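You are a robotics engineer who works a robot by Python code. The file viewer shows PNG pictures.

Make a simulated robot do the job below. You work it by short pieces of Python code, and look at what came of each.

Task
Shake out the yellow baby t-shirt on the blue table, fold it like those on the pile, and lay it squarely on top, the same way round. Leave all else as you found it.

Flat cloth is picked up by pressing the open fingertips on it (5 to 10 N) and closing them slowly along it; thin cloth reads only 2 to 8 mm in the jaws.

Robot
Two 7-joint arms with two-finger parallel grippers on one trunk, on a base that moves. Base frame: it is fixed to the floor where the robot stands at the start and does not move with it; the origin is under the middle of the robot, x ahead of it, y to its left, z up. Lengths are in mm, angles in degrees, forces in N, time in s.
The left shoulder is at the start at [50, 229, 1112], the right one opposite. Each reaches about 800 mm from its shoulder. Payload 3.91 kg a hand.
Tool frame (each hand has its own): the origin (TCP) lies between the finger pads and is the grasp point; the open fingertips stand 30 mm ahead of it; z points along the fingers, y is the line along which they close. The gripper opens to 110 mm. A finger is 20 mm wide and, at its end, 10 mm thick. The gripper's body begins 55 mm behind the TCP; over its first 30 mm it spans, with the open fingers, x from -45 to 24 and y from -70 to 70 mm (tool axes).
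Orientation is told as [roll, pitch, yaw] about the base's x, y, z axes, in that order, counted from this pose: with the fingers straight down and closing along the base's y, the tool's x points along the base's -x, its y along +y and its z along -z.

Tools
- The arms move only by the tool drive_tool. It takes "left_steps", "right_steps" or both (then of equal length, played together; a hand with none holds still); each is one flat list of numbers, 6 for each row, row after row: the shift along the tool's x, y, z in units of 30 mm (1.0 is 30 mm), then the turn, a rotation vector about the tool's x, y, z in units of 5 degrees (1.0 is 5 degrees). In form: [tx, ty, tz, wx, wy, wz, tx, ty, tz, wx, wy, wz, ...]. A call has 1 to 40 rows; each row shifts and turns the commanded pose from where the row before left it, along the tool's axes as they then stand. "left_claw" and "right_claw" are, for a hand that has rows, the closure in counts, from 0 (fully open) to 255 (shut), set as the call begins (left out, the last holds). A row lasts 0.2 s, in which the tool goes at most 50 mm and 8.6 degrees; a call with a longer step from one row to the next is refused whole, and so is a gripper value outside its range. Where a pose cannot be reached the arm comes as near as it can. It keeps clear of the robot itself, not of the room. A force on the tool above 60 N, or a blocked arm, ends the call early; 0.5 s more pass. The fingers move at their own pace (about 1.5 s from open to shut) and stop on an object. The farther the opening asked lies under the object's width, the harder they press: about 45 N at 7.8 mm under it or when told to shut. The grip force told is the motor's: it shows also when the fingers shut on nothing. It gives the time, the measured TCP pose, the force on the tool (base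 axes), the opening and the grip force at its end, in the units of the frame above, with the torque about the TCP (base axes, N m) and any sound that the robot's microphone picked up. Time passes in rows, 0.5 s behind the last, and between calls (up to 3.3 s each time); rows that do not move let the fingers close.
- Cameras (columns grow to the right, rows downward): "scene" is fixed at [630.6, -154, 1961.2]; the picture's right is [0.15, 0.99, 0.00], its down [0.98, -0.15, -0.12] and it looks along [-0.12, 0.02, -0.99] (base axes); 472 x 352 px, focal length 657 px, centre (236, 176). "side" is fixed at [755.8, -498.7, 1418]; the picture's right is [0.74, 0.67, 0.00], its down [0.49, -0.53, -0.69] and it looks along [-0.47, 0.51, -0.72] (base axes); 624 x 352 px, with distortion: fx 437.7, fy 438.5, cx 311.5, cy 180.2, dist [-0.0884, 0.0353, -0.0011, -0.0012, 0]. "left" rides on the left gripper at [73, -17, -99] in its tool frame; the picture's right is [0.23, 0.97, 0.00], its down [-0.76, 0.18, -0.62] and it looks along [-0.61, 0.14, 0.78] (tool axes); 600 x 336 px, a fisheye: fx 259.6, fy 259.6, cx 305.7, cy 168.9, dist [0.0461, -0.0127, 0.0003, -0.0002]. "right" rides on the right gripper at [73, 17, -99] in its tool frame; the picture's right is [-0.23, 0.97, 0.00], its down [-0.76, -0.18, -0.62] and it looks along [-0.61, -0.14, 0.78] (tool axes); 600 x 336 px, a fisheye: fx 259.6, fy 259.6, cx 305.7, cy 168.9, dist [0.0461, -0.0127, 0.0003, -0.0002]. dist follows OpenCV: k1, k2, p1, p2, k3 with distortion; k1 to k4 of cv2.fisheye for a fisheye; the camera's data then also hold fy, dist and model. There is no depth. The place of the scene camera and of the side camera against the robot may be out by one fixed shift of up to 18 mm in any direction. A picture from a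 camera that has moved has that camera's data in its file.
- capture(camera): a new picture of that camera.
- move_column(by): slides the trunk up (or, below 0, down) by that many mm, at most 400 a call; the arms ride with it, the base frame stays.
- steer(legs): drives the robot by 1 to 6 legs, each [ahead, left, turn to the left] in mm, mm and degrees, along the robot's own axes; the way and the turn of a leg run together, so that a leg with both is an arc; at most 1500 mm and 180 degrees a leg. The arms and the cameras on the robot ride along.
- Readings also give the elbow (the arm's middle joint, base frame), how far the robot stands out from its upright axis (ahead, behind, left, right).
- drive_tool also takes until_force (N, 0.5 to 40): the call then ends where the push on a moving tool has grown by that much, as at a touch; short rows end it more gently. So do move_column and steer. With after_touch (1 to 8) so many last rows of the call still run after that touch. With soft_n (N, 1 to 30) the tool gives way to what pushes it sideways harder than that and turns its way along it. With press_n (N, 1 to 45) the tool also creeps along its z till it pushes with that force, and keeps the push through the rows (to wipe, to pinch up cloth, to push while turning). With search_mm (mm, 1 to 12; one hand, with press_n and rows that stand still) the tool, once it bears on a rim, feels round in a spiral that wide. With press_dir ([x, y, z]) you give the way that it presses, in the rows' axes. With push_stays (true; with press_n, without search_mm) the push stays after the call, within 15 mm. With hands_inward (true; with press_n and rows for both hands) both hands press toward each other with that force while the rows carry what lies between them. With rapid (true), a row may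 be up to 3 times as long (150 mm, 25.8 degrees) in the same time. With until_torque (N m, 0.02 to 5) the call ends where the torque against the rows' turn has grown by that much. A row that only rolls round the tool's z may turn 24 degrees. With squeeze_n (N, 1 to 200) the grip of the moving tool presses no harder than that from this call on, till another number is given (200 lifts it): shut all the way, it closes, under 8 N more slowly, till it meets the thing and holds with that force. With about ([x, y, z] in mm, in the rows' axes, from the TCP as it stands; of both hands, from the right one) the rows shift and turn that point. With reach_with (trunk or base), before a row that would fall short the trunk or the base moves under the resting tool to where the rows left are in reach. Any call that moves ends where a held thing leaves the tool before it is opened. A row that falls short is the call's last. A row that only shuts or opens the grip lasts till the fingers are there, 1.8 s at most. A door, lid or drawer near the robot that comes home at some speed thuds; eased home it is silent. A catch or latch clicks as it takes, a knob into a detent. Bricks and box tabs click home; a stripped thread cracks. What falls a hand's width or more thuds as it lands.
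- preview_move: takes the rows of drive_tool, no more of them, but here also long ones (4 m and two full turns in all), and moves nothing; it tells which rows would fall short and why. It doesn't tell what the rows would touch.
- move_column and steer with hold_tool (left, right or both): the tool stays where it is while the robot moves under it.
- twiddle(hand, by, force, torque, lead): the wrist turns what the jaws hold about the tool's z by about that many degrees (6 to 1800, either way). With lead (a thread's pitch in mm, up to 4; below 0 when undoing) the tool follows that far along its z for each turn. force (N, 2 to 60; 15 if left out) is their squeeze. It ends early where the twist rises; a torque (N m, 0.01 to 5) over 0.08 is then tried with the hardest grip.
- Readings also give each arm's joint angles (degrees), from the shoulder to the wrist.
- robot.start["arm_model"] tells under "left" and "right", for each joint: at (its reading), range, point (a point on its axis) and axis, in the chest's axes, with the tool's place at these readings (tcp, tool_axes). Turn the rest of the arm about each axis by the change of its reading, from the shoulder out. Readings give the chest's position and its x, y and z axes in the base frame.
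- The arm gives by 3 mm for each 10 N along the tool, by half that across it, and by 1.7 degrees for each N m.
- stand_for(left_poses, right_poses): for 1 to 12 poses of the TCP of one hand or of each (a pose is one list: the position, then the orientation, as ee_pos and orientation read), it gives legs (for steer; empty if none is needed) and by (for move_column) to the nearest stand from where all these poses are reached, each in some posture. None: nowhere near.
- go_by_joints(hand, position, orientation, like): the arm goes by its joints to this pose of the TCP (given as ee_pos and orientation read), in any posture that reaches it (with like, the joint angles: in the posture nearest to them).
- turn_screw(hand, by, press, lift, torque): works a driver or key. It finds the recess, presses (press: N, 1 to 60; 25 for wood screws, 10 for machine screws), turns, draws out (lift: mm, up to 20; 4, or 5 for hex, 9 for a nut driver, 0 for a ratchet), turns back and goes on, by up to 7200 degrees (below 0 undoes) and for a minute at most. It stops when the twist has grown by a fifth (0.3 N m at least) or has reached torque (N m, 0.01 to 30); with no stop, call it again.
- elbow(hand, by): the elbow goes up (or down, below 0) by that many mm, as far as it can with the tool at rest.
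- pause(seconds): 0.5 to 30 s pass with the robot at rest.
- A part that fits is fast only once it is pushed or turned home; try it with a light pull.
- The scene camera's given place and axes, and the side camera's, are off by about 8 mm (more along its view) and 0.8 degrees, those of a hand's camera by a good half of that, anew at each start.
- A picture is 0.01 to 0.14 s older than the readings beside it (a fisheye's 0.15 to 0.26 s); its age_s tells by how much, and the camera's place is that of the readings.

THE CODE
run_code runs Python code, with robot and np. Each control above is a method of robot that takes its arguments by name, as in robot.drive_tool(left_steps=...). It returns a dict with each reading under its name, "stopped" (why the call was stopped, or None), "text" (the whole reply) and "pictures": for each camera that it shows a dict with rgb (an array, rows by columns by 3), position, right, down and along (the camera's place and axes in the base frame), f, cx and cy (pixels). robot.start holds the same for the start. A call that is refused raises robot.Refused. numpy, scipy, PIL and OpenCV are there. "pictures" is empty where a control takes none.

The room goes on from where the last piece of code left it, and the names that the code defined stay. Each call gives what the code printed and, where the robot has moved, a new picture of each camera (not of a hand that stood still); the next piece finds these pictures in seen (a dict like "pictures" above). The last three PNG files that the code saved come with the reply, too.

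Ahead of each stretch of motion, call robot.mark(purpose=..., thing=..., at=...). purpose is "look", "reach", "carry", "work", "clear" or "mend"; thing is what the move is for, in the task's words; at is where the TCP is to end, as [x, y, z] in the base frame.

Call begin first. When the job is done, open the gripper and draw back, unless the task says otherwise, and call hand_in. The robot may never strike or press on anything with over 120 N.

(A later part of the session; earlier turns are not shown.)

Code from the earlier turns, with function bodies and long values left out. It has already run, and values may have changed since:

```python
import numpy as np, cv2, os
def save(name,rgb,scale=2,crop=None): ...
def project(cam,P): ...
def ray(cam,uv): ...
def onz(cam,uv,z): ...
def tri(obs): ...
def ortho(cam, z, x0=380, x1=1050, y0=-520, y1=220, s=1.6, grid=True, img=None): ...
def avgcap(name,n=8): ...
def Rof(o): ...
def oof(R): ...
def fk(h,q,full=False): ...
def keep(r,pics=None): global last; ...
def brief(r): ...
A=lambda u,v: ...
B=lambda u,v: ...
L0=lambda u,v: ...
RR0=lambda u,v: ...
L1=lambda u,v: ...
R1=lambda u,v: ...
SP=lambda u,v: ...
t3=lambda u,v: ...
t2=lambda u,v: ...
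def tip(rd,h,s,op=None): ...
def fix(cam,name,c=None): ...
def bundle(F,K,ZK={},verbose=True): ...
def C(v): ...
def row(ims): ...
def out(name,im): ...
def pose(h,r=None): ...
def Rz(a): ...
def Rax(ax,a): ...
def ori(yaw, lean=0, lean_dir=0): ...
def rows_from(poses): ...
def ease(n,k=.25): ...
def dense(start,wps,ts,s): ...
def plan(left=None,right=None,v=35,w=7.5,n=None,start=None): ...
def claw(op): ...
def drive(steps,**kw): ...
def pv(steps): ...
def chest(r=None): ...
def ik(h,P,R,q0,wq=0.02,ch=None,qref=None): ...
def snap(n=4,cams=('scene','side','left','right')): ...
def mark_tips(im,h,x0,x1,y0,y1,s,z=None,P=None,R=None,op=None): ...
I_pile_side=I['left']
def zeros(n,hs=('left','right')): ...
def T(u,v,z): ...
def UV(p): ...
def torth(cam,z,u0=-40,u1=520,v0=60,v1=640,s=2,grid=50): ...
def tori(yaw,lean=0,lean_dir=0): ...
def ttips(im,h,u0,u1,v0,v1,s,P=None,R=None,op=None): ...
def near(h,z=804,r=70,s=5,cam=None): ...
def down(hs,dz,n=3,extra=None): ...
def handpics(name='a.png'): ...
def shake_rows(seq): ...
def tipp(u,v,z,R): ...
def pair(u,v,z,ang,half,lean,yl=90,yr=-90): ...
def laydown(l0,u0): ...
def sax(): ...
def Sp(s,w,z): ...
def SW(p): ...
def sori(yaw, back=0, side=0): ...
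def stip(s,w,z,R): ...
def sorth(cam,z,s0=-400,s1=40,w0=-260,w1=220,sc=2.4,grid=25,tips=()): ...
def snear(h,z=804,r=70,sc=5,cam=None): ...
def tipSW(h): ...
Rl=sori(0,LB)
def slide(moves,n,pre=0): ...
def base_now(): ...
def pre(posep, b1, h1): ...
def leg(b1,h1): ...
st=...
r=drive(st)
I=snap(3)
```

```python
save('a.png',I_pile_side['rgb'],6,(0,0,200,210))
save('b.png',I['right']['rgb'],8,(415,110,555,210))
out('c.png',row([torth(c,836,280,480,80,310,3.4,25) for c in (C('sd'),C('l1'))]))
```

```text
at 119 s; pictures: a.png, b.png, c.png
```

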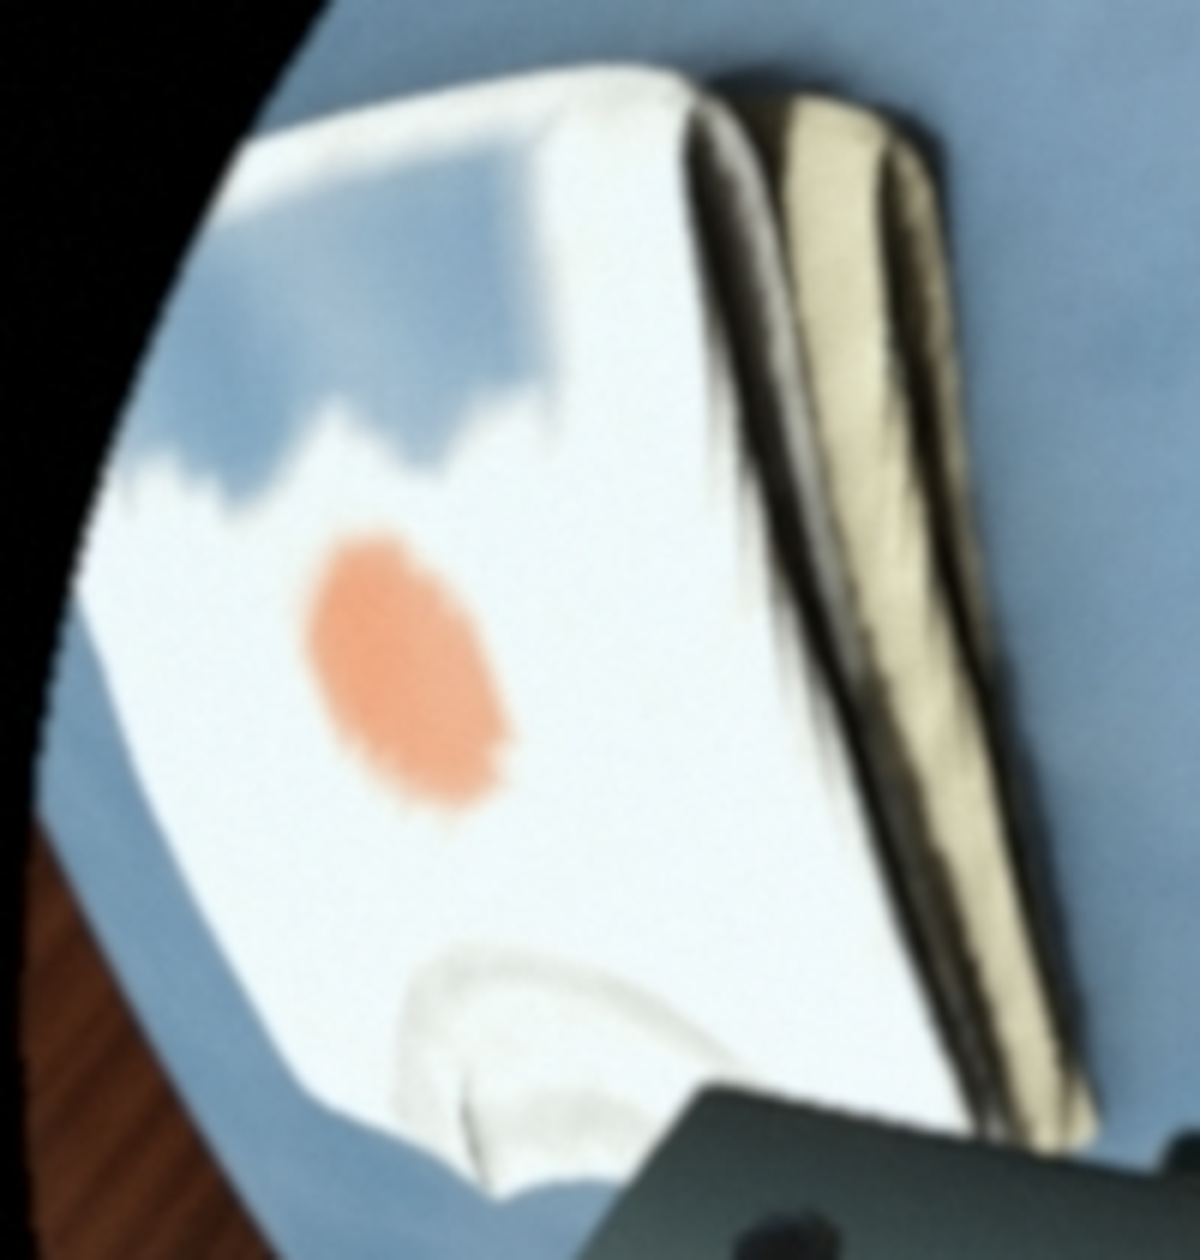

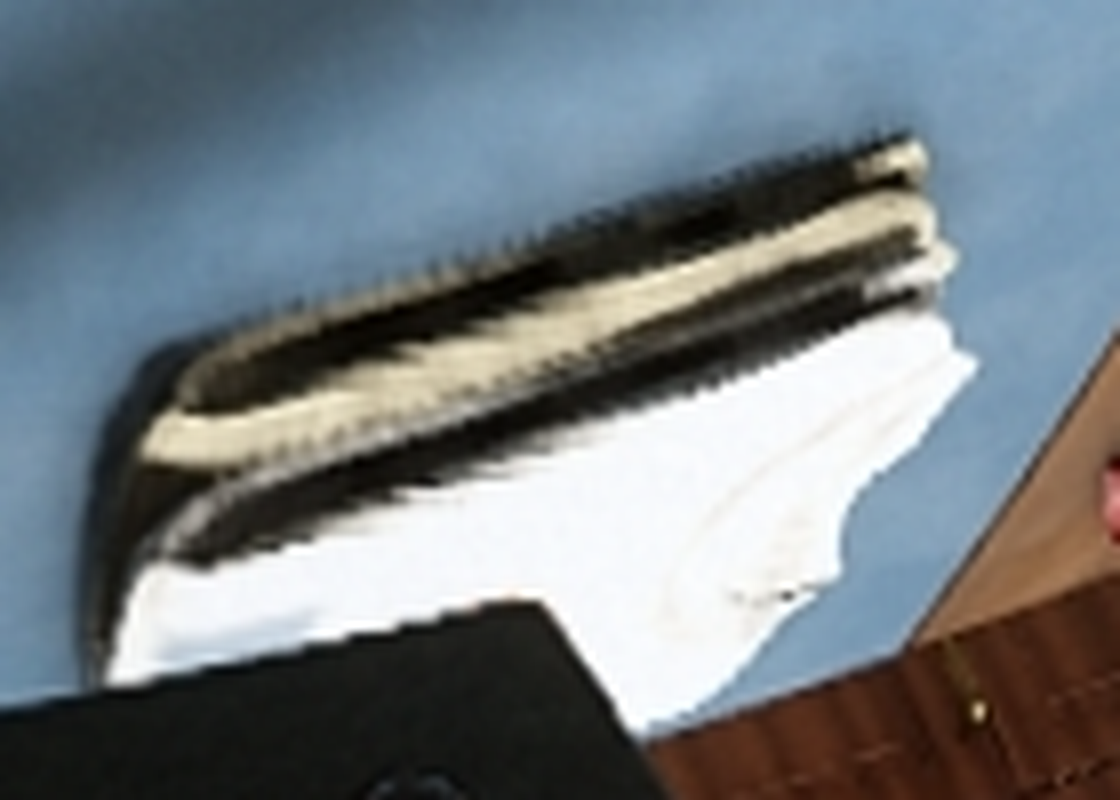

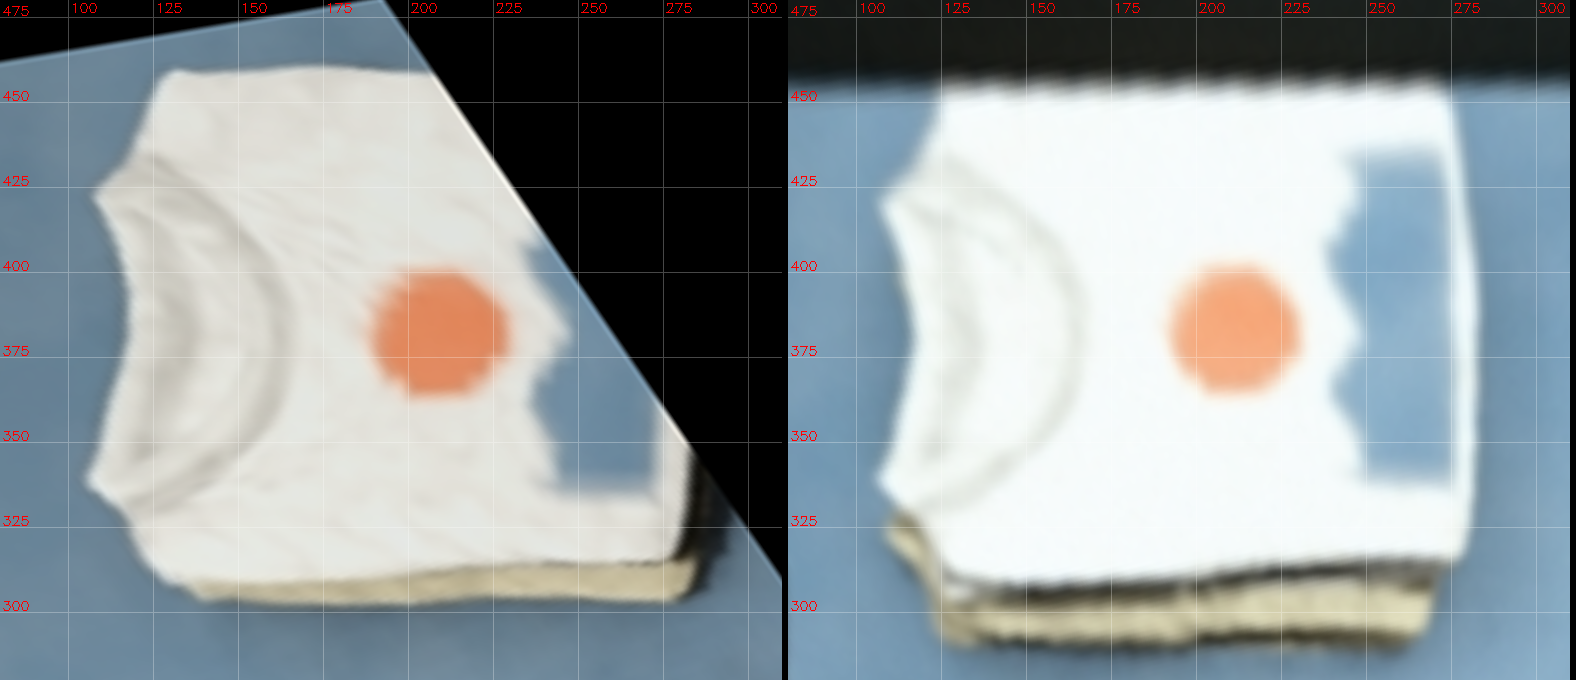

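```python
OL=22
RL2=sori(90,0,-OL); RR2=sori(-90,0,OL)
hl=stip(-10,-68,835,RL2); hr=stip(-10,37,835,RR2)
st=plan(left=[stip(-30,-95,875,sori(45,8,-12)),hl],right=[stip(-150,70,885,sori(-45,8,12)),hr],v=30); pv(st)
e={h:plan.D[h][-1] for h in('left','right')}
pth=[(-10,803),(-70,880),(-160,915),(-245,880),(-285,822),(-305,806)]
st2=plan(left=[stip(s,-68,z,RL2) for s,z in pth],right=[stip(s,37,z,RR2) for s,z in pth],start=e)
pv({k:st[k]+st2[k] for k in st})
for h,p in(('left',stip(-10,-68,803,RL2)),('right',stip(-10,37,803,RR2))): print(ik(h,*p,last[h+'_joint angles']))
```

```text
16 rows: every row is in reach
31 rows: every row is in reach
(array([  84.2,   22.1, -101.1,   52.8,  -65.6,   66. ,  -66.1]), np.float64(0.007308251433352903), array([ 579.8,  -13.3, 1077.1]))
(array([ 77.8,   5.4, -85.7,  42.4, -82.1,  70.4, -57. ]), np.float64(0.020639034278031147), array([ 567.5, -579.2, 1046.4]))
at 119 s; pictures: scene, side
```

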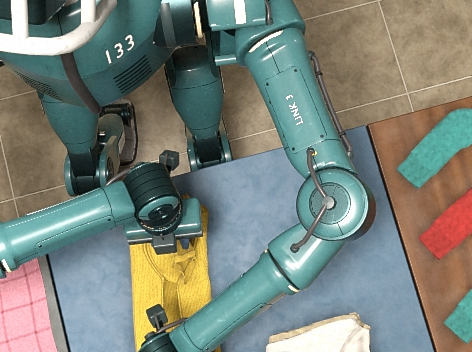

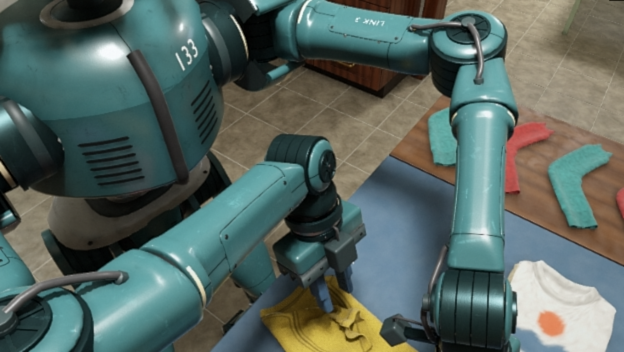

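```python
I=snap(8)
save('a.png',I['right']['rgb'],6,(150,0,390,170))
save('b.png',I['side']['rgb'],9,(250,265,410,352))
save('c.png',I['scene']['rgb'],10,(115,190,225,300))
```

```text
at 119 s; pictures: a.png, b.png, c.png
```

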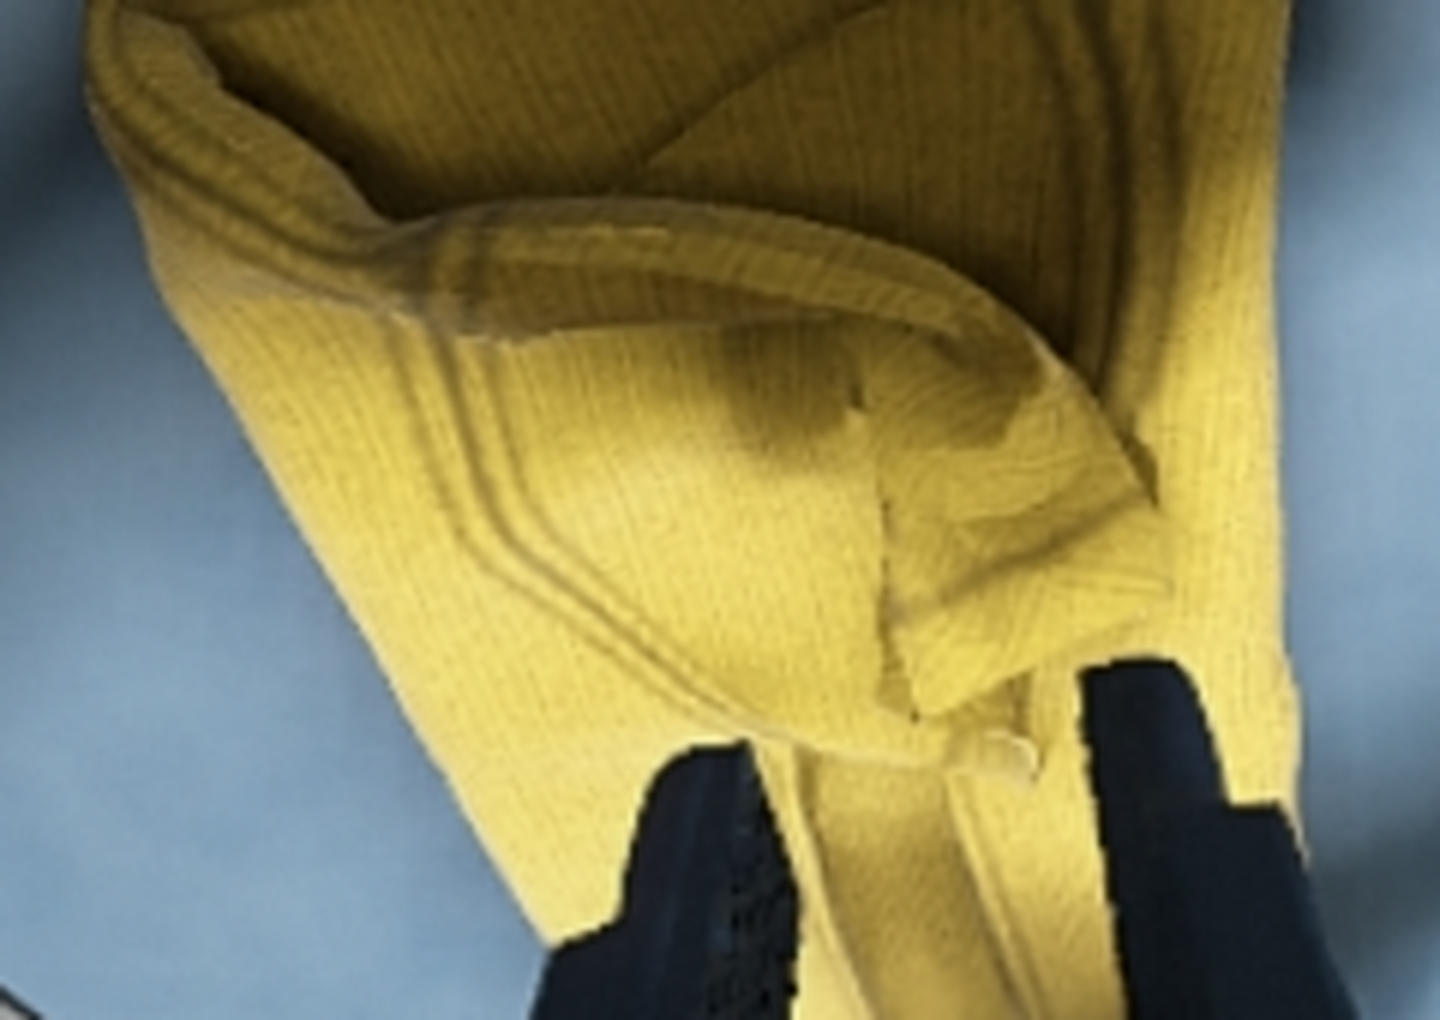

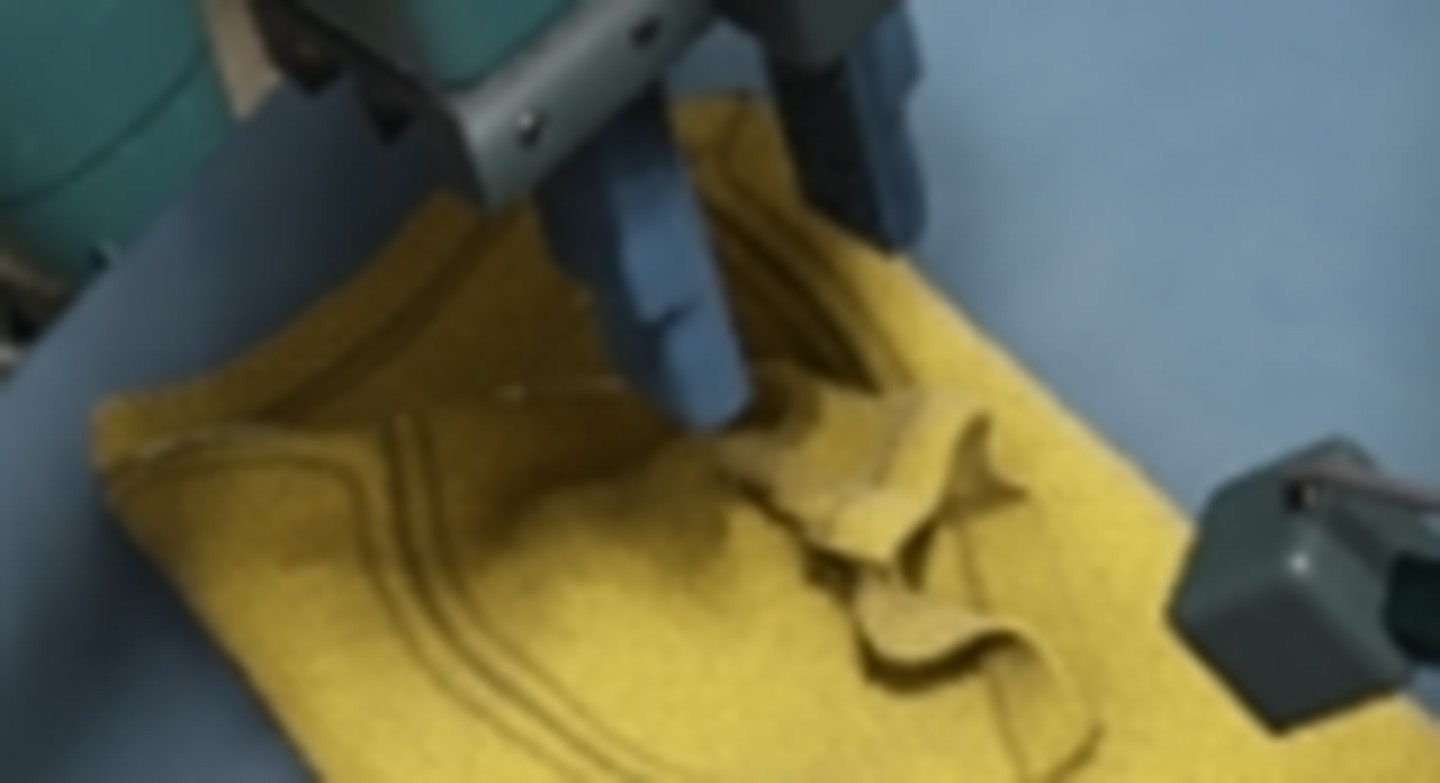

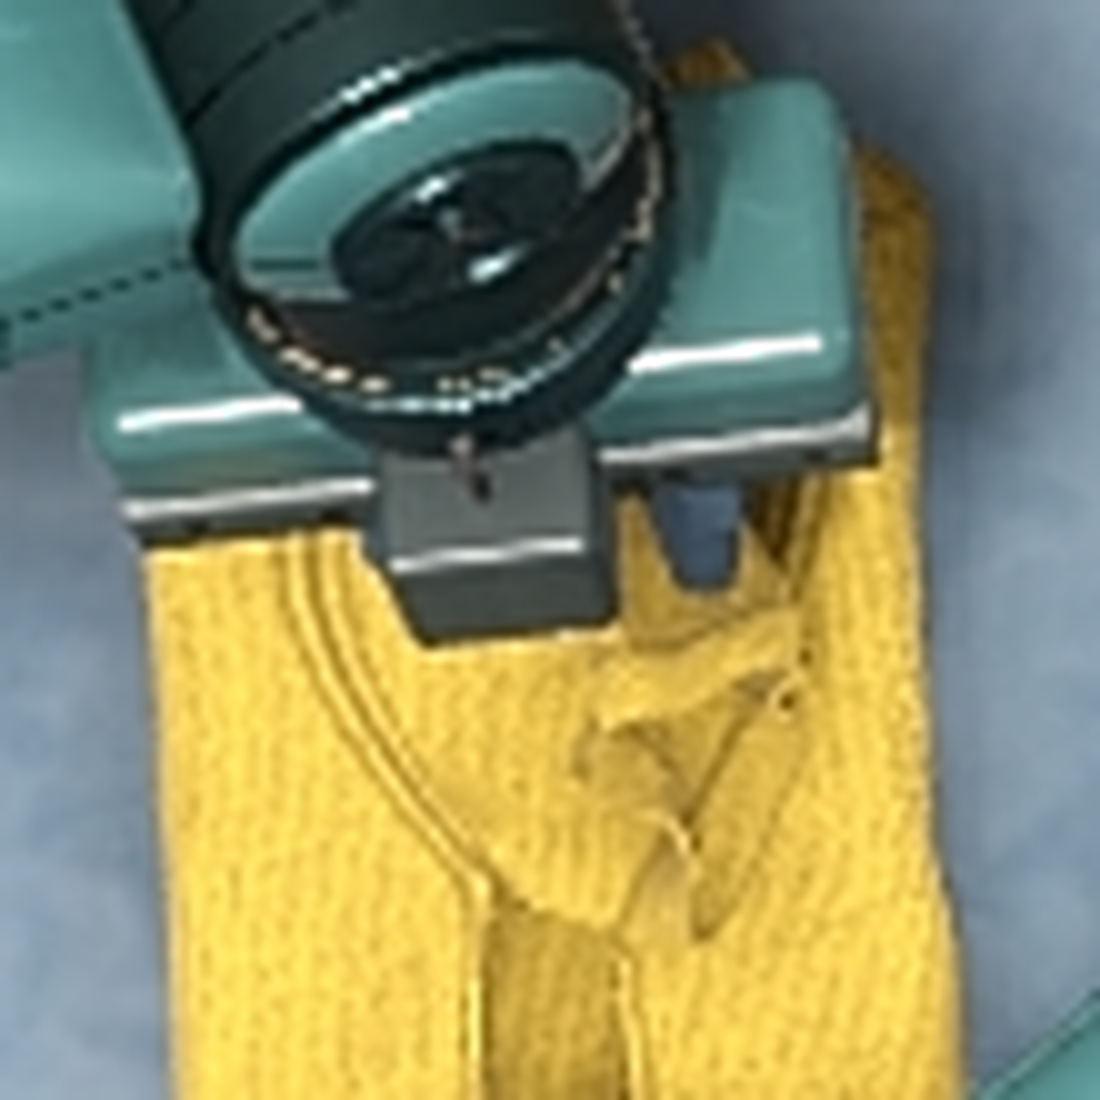

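```python
robot.mark(purpose='reach',thing='yellow baby t-shirt, hem',at=stip(-10,-68,805,RL2)[0].round().tolist())
r=drive(st,left_claw=claw(42),right_claw=claw(42)); brief(r)
I=snap(4); out('a.png',row([snear('left',807),snear('right',807)])); out('c.png',sorth(I['scene'],809,-380,-60,-150,130,3.5))
```

```text
stopped None; t 123.1
left_ee_pos [831.7, -226.6, 863.5]; left_orientation [0.1, 21.9, 87.8]; left_force [-0.2, -0.2, 0.3]; left_opening 42.2; left_gripper_force 0.0; left_joint angles [88.0, 23.2, -101.7, 55.1, -64.2, 68.2, -64.1]
right_ee_pos [825.9, -355.1, 862.5]; right_orientation [0.0, 21.9, -92.7]; right_force [-0.2, 0.4, -0.4]; right_opening 42.2; right_gripper_force 0.1; right_joint angles [82.1, 6.9, -88.8, 45.4, -77.9, 71.4, -54.7]
robot x, y, heading [218.8, -328.0, -2.3]; chest position [223.8, -326.2, 1110.6];
at 123 s; pictures: scene, right, left, side, a.png, c.png
```

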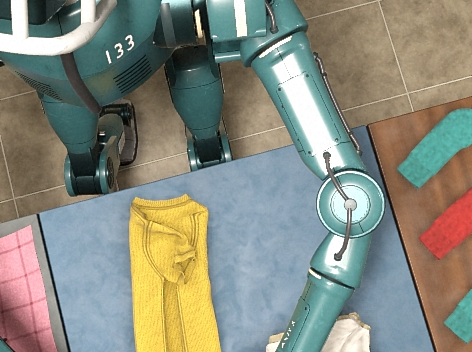

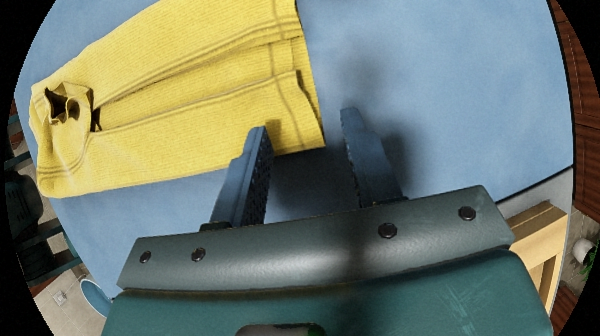

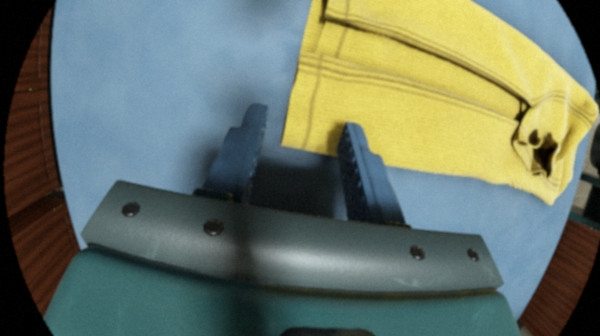

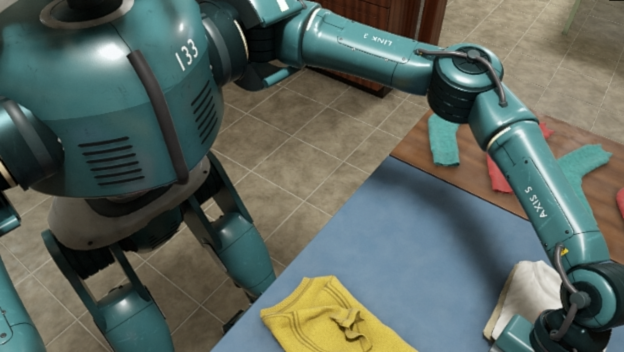

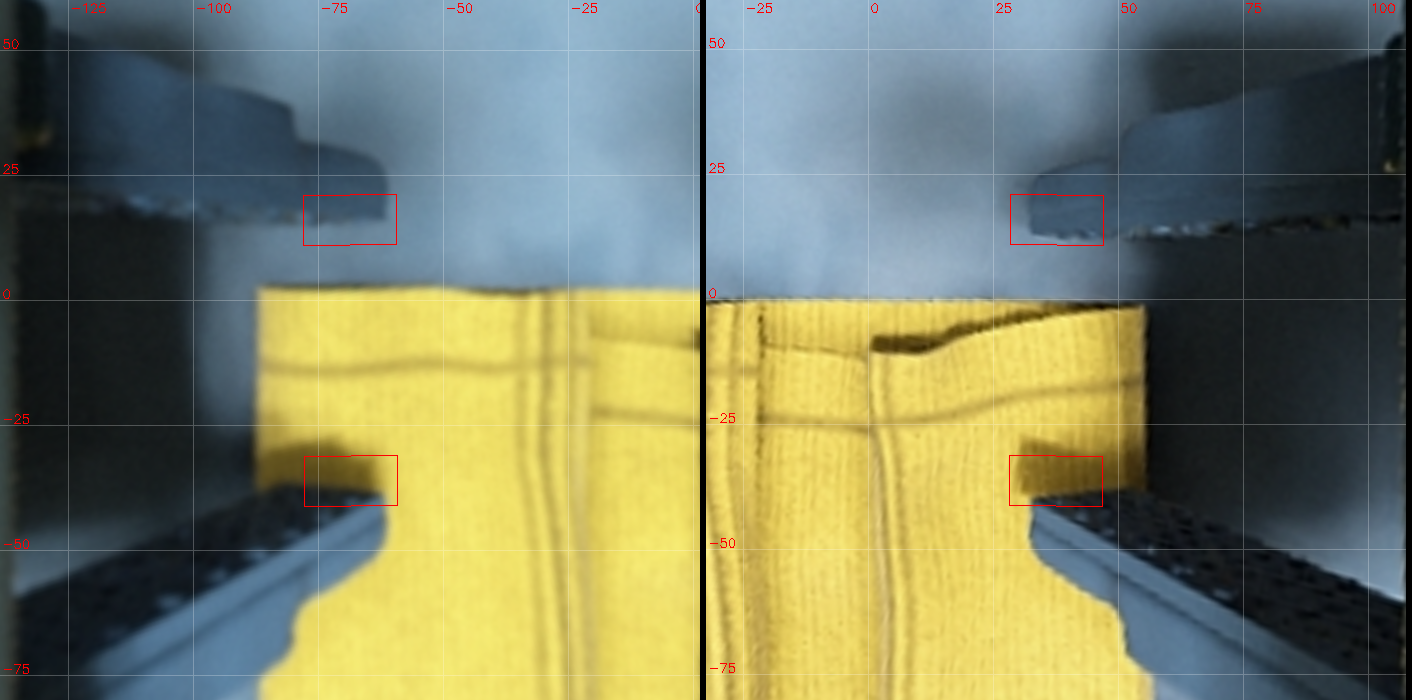

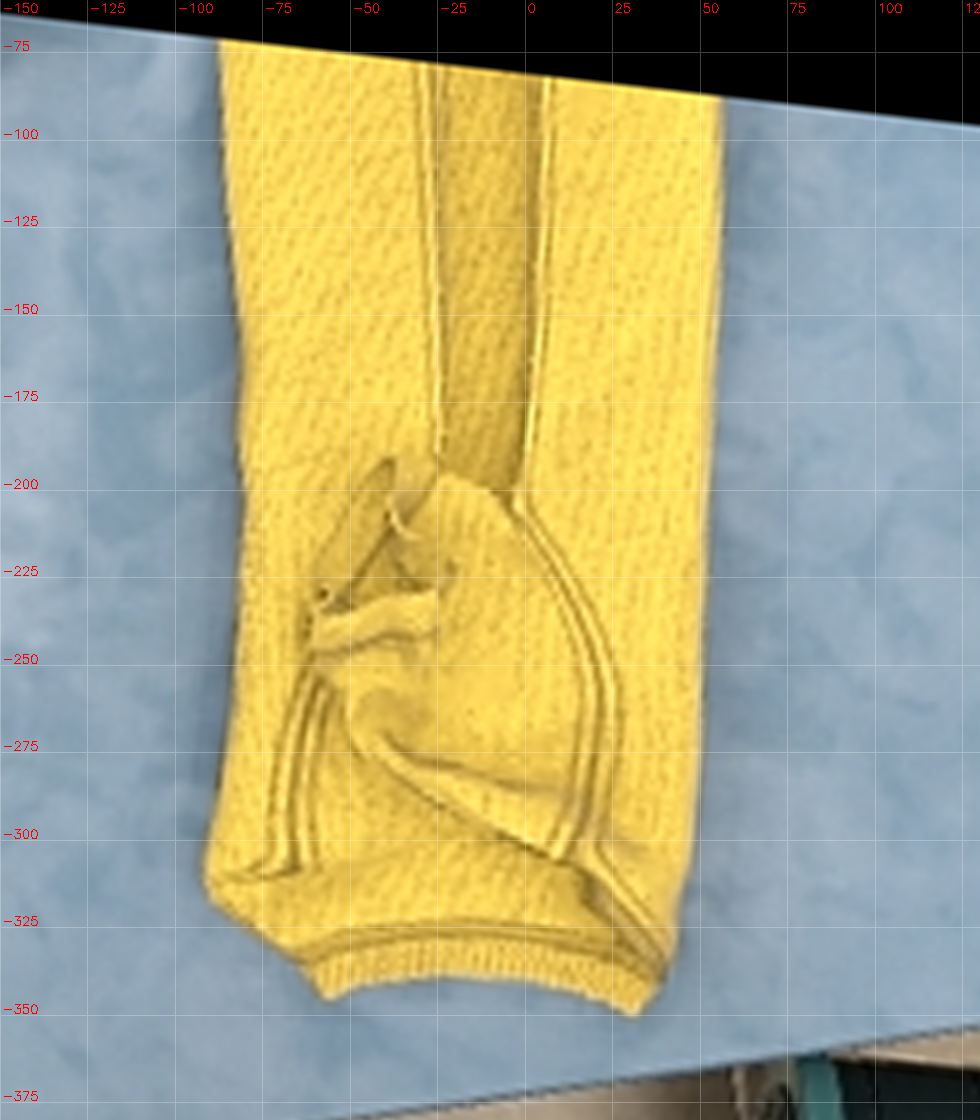

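```python
I=snap(8)
save('a.png',I['right']['rgb'],10,(20,60,150,200))
save('b.png',I['side']['rgb'],9,(250,265,410,352))
save('c.png',I['left']['rgb'],10,(480,60,600,210))
```

```text
at 123 s; pictures: a.png, b.png, c.png
```

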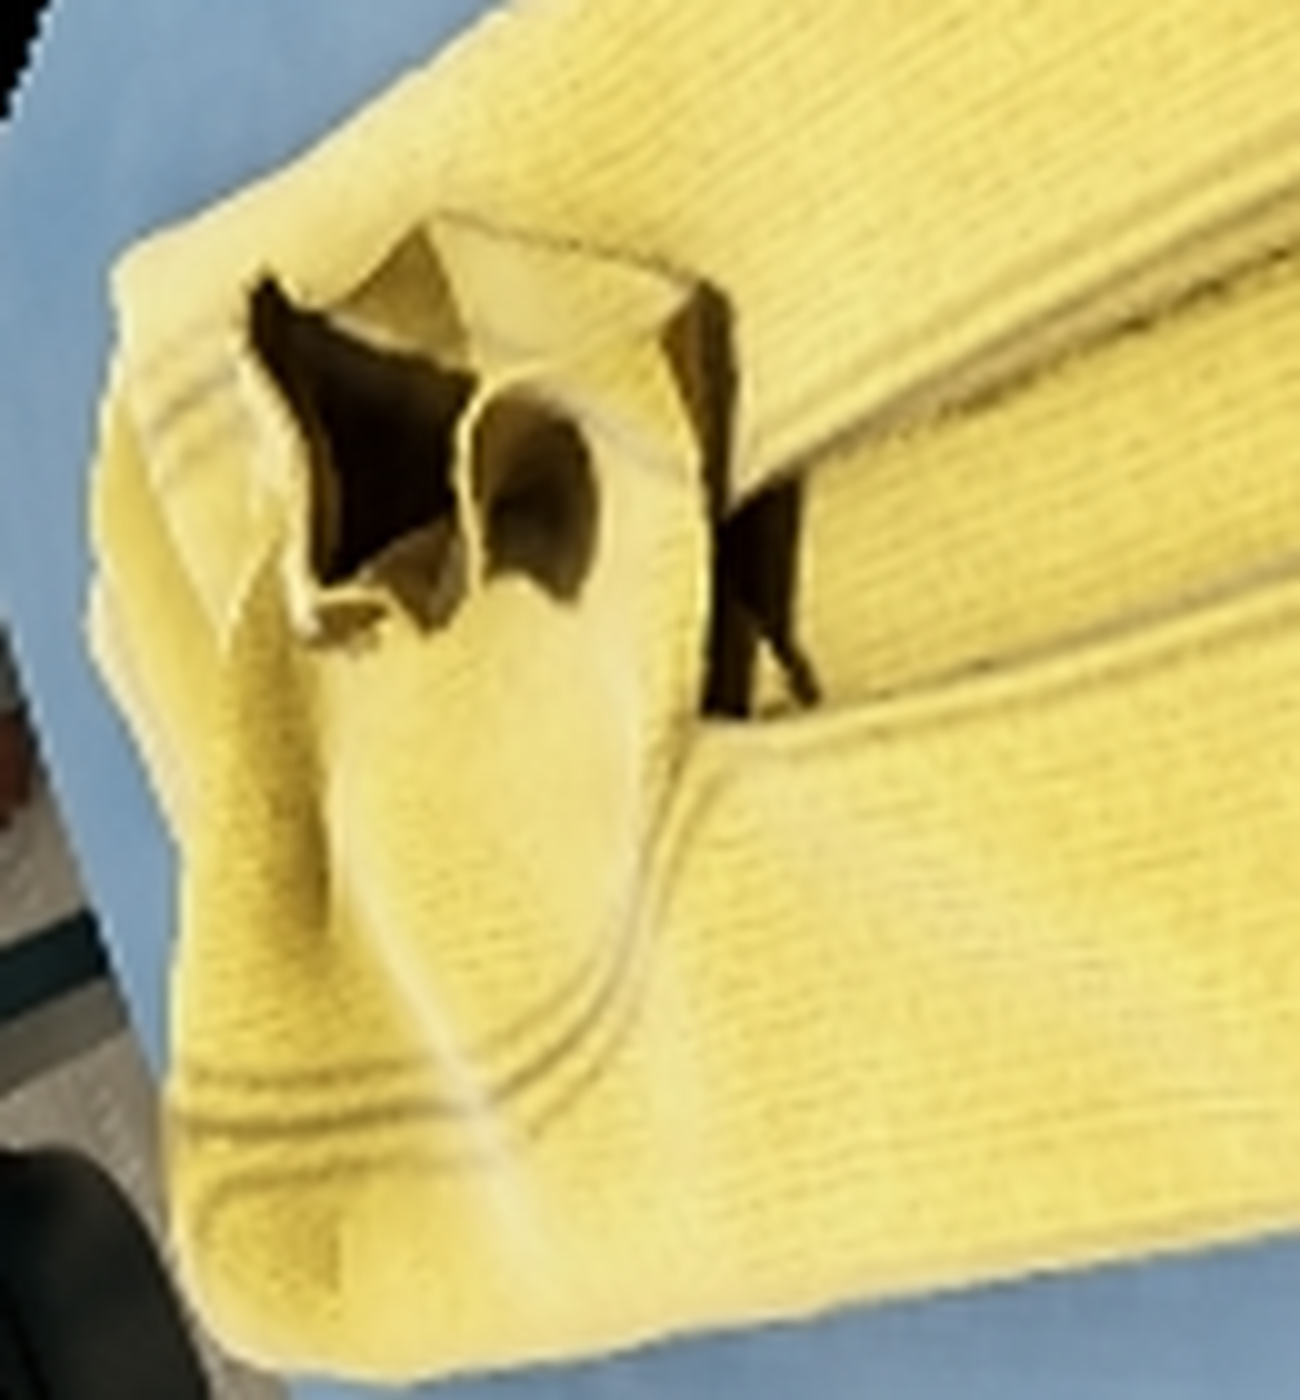

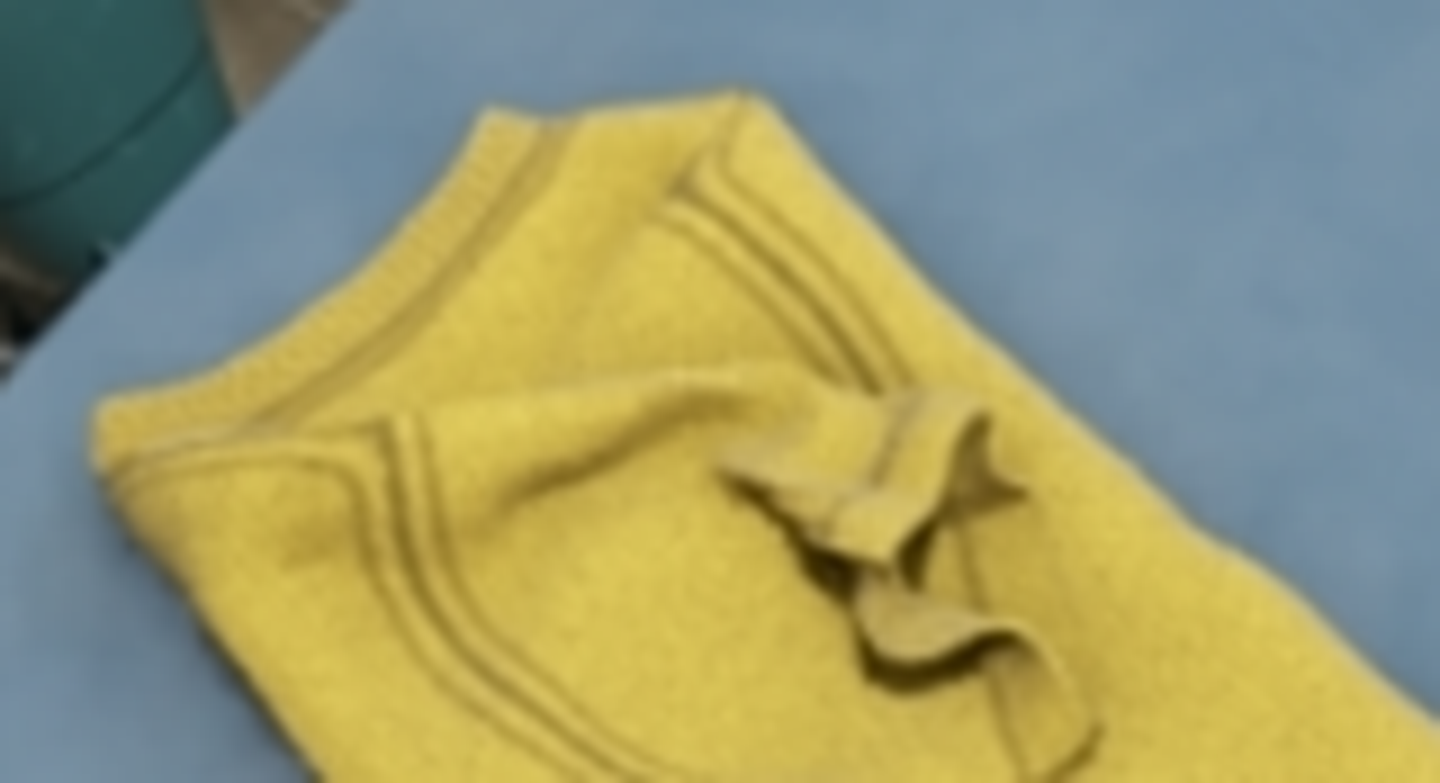

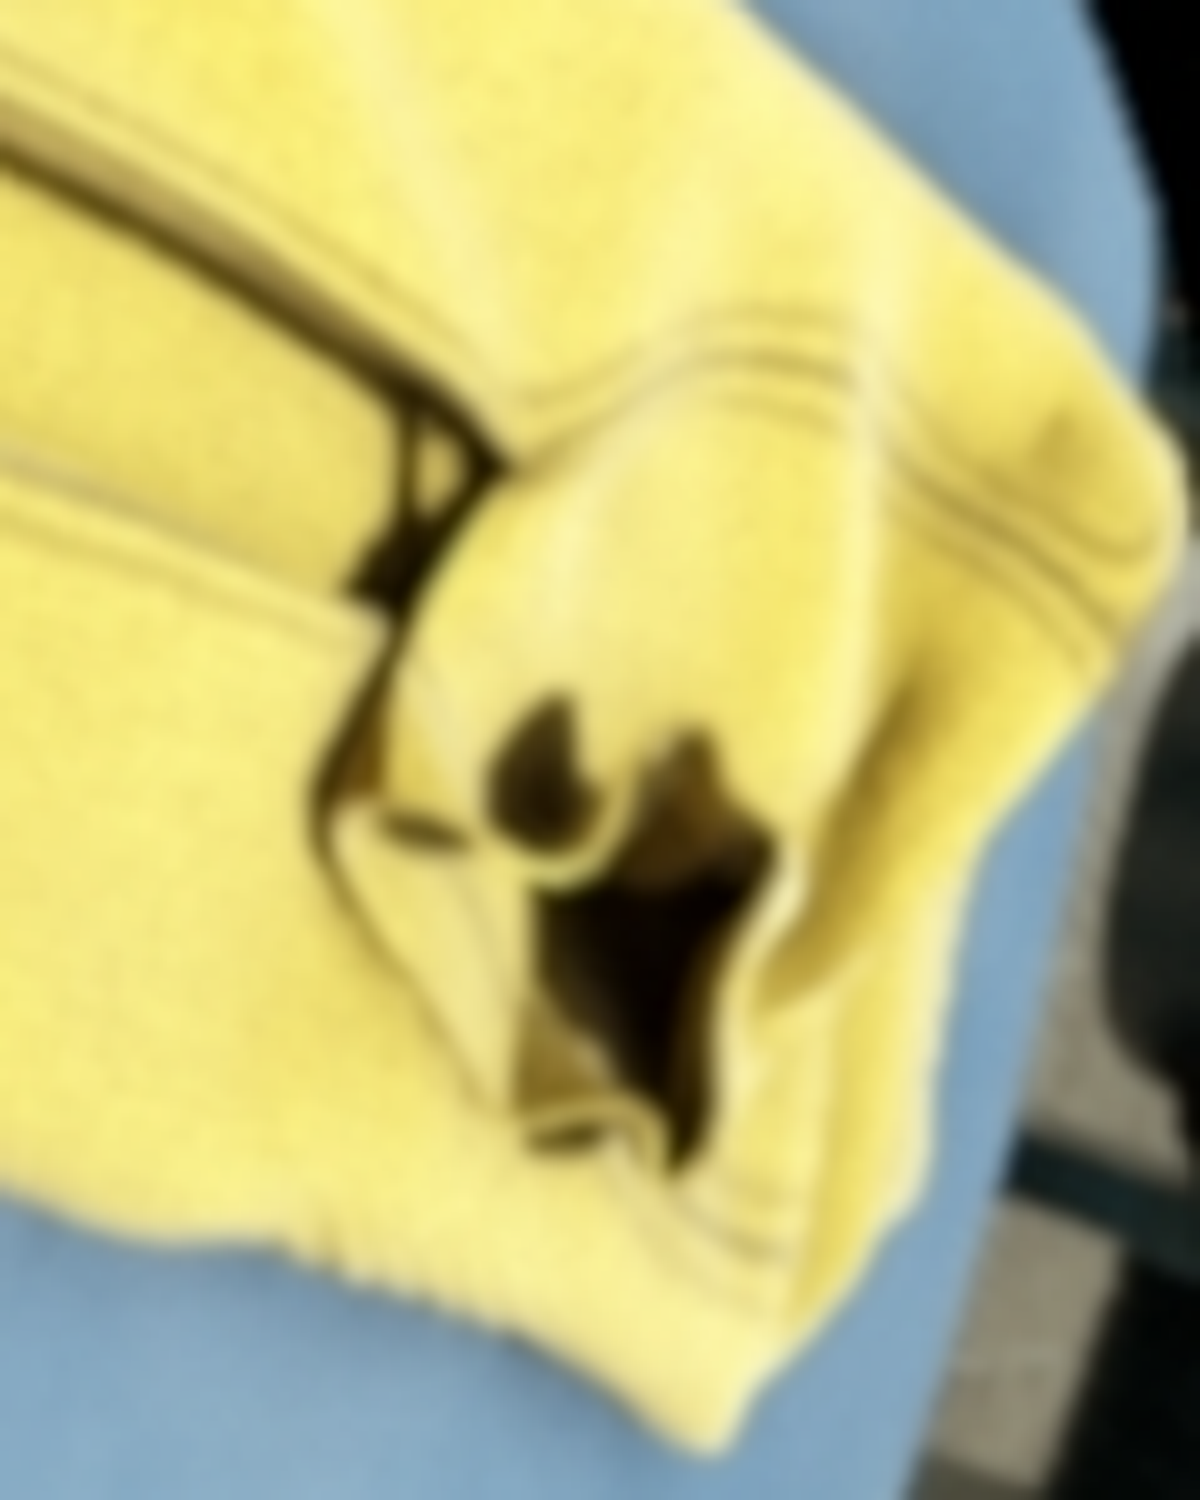

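```python
sd_=lambda u,v:(250+u/9,265+v/9); r_=lambda u,v:(20+u/10,60+v/10); l_=lambda u,v:(480+u/10,60+v/10)
for nm,o in dict(A=[(I['side'],sd_(885,560)),(I['right'],r_(305,630)),(I['left'],l_(795,860))],
                 B=[(I['side'],sd_(985,412)),(I['right'],r_(245,340)),(I['left'],l_(700,1130))],
                 Cc=[(I['side'],sd_(1025,492)),(I['right'],r_(420,228)),(I['left'],l_(510,1115))],
                 low=[(I['side'],sd_(1100,728)),(I['right'],r_(705,285)),(I['left'],l_(315,810))],
                 loop=[(I['side'],sd_(950,650)),(I['right'],r_(465,450)),(I['left'],l_(600,865))],
                 pit=[(I['right'],r_(700,722)),(I['left'],l_(505,470))],
                 arm=[(I['side'],sd_(400,415)),(I['right'],r_(175,1115)),(I['left'],l_(1120,640))]).items():
    P,e=tri(o); print(nm,SW(P),np.round(np.linalg.norm(e,axis=1),1))
```

```text
A [-228.5  -27.4  841.5] [1.4 4.5 3. ]
B [-233.9  -56.   838.4] [3.2 4.  1.3]
Cc [-225.3  -60.7  820.6] [1.4 2.7 1.6]
low [-191.6  -41.4  813.1] [1.6 2.3 1.7]
loop [-215.8  -34.   826.7] [1.9 2.2 4. ]
pit [-206.1   -3.7  813.2] [1.5 1.5]
arm [-300.3    9.4  835.9] [3.  3.8 2.3]
at 123 s; pictures: none, as the robot has not moved
```

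```python
RL3=sori(90,0,-30); RR3=sori(-90,0,31)
hl=stip(-237,-50,852,RL3); hr=stip(-210,12,848,RR3)
st=plan(left=[stip(-120,-66,870,sori(90,0,-27)),hl],right=[stip(-110,32,866,sori(-90,0,28)),hr],v=30); pv(st)
e={h:plan.D[h][-1] for h in('left','right')}
st2=plan(left=[stip(-237,-48,820,RL3),stip(-275,-68,825,RL3)],right=[stip(-210,8,808,RR3),stip(-210,8,808,RR3)],start=e)
p=robot.preview_move(**{k:st[k]+st2[k] for k in st}); print(p['text'])
if 'every' in p['text']:
    robot.mark(purpose='mend',thing='yellow baby t-shirt: spread the bunched right cuff',at=stip(-237,-48,820,RL3)[0].round().tolist())
    r=drive(st,left_claw=claw(36),right_claw=claw(4)); brief(r)
    I=snap(5); handpics(); out('c.png',row([snear('left',830,60,6),snear('right',815,60,6)]))
```

```text
10 rows: every row is in reach
every row is in reach
stopped None; t 125.6
left_ee_pos [603.5, -231.3, 877.2]; left_orientation [-0.3, 30.4, 87.4]; left_force [0.2, -0.4, 0.2]; left_opening 36.3; left_gripper_force 0.2; left_joint angles [96.4, 53.5, -110.8, 121.7, -80.4, 47.0, -29.4]
right_ee_pos [627.9, -325.8, 873.5]; right_orientation [-0.2, 31.0, -92.5]; right_force [0.0, 0.3, -0.2]; right_opening 4.1; right_gripper_force 0.0; right_joint angles [81.4, 30.5, -93.1, 108.2, -91.9, 55.0, -14.3]
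robot x, y, heading [218.8, -328.0, -2.3]; chest position [223.6, -326.3, 1107.0];
at 126 s; pictures: scene, right, left, side, a.png, c.png
```

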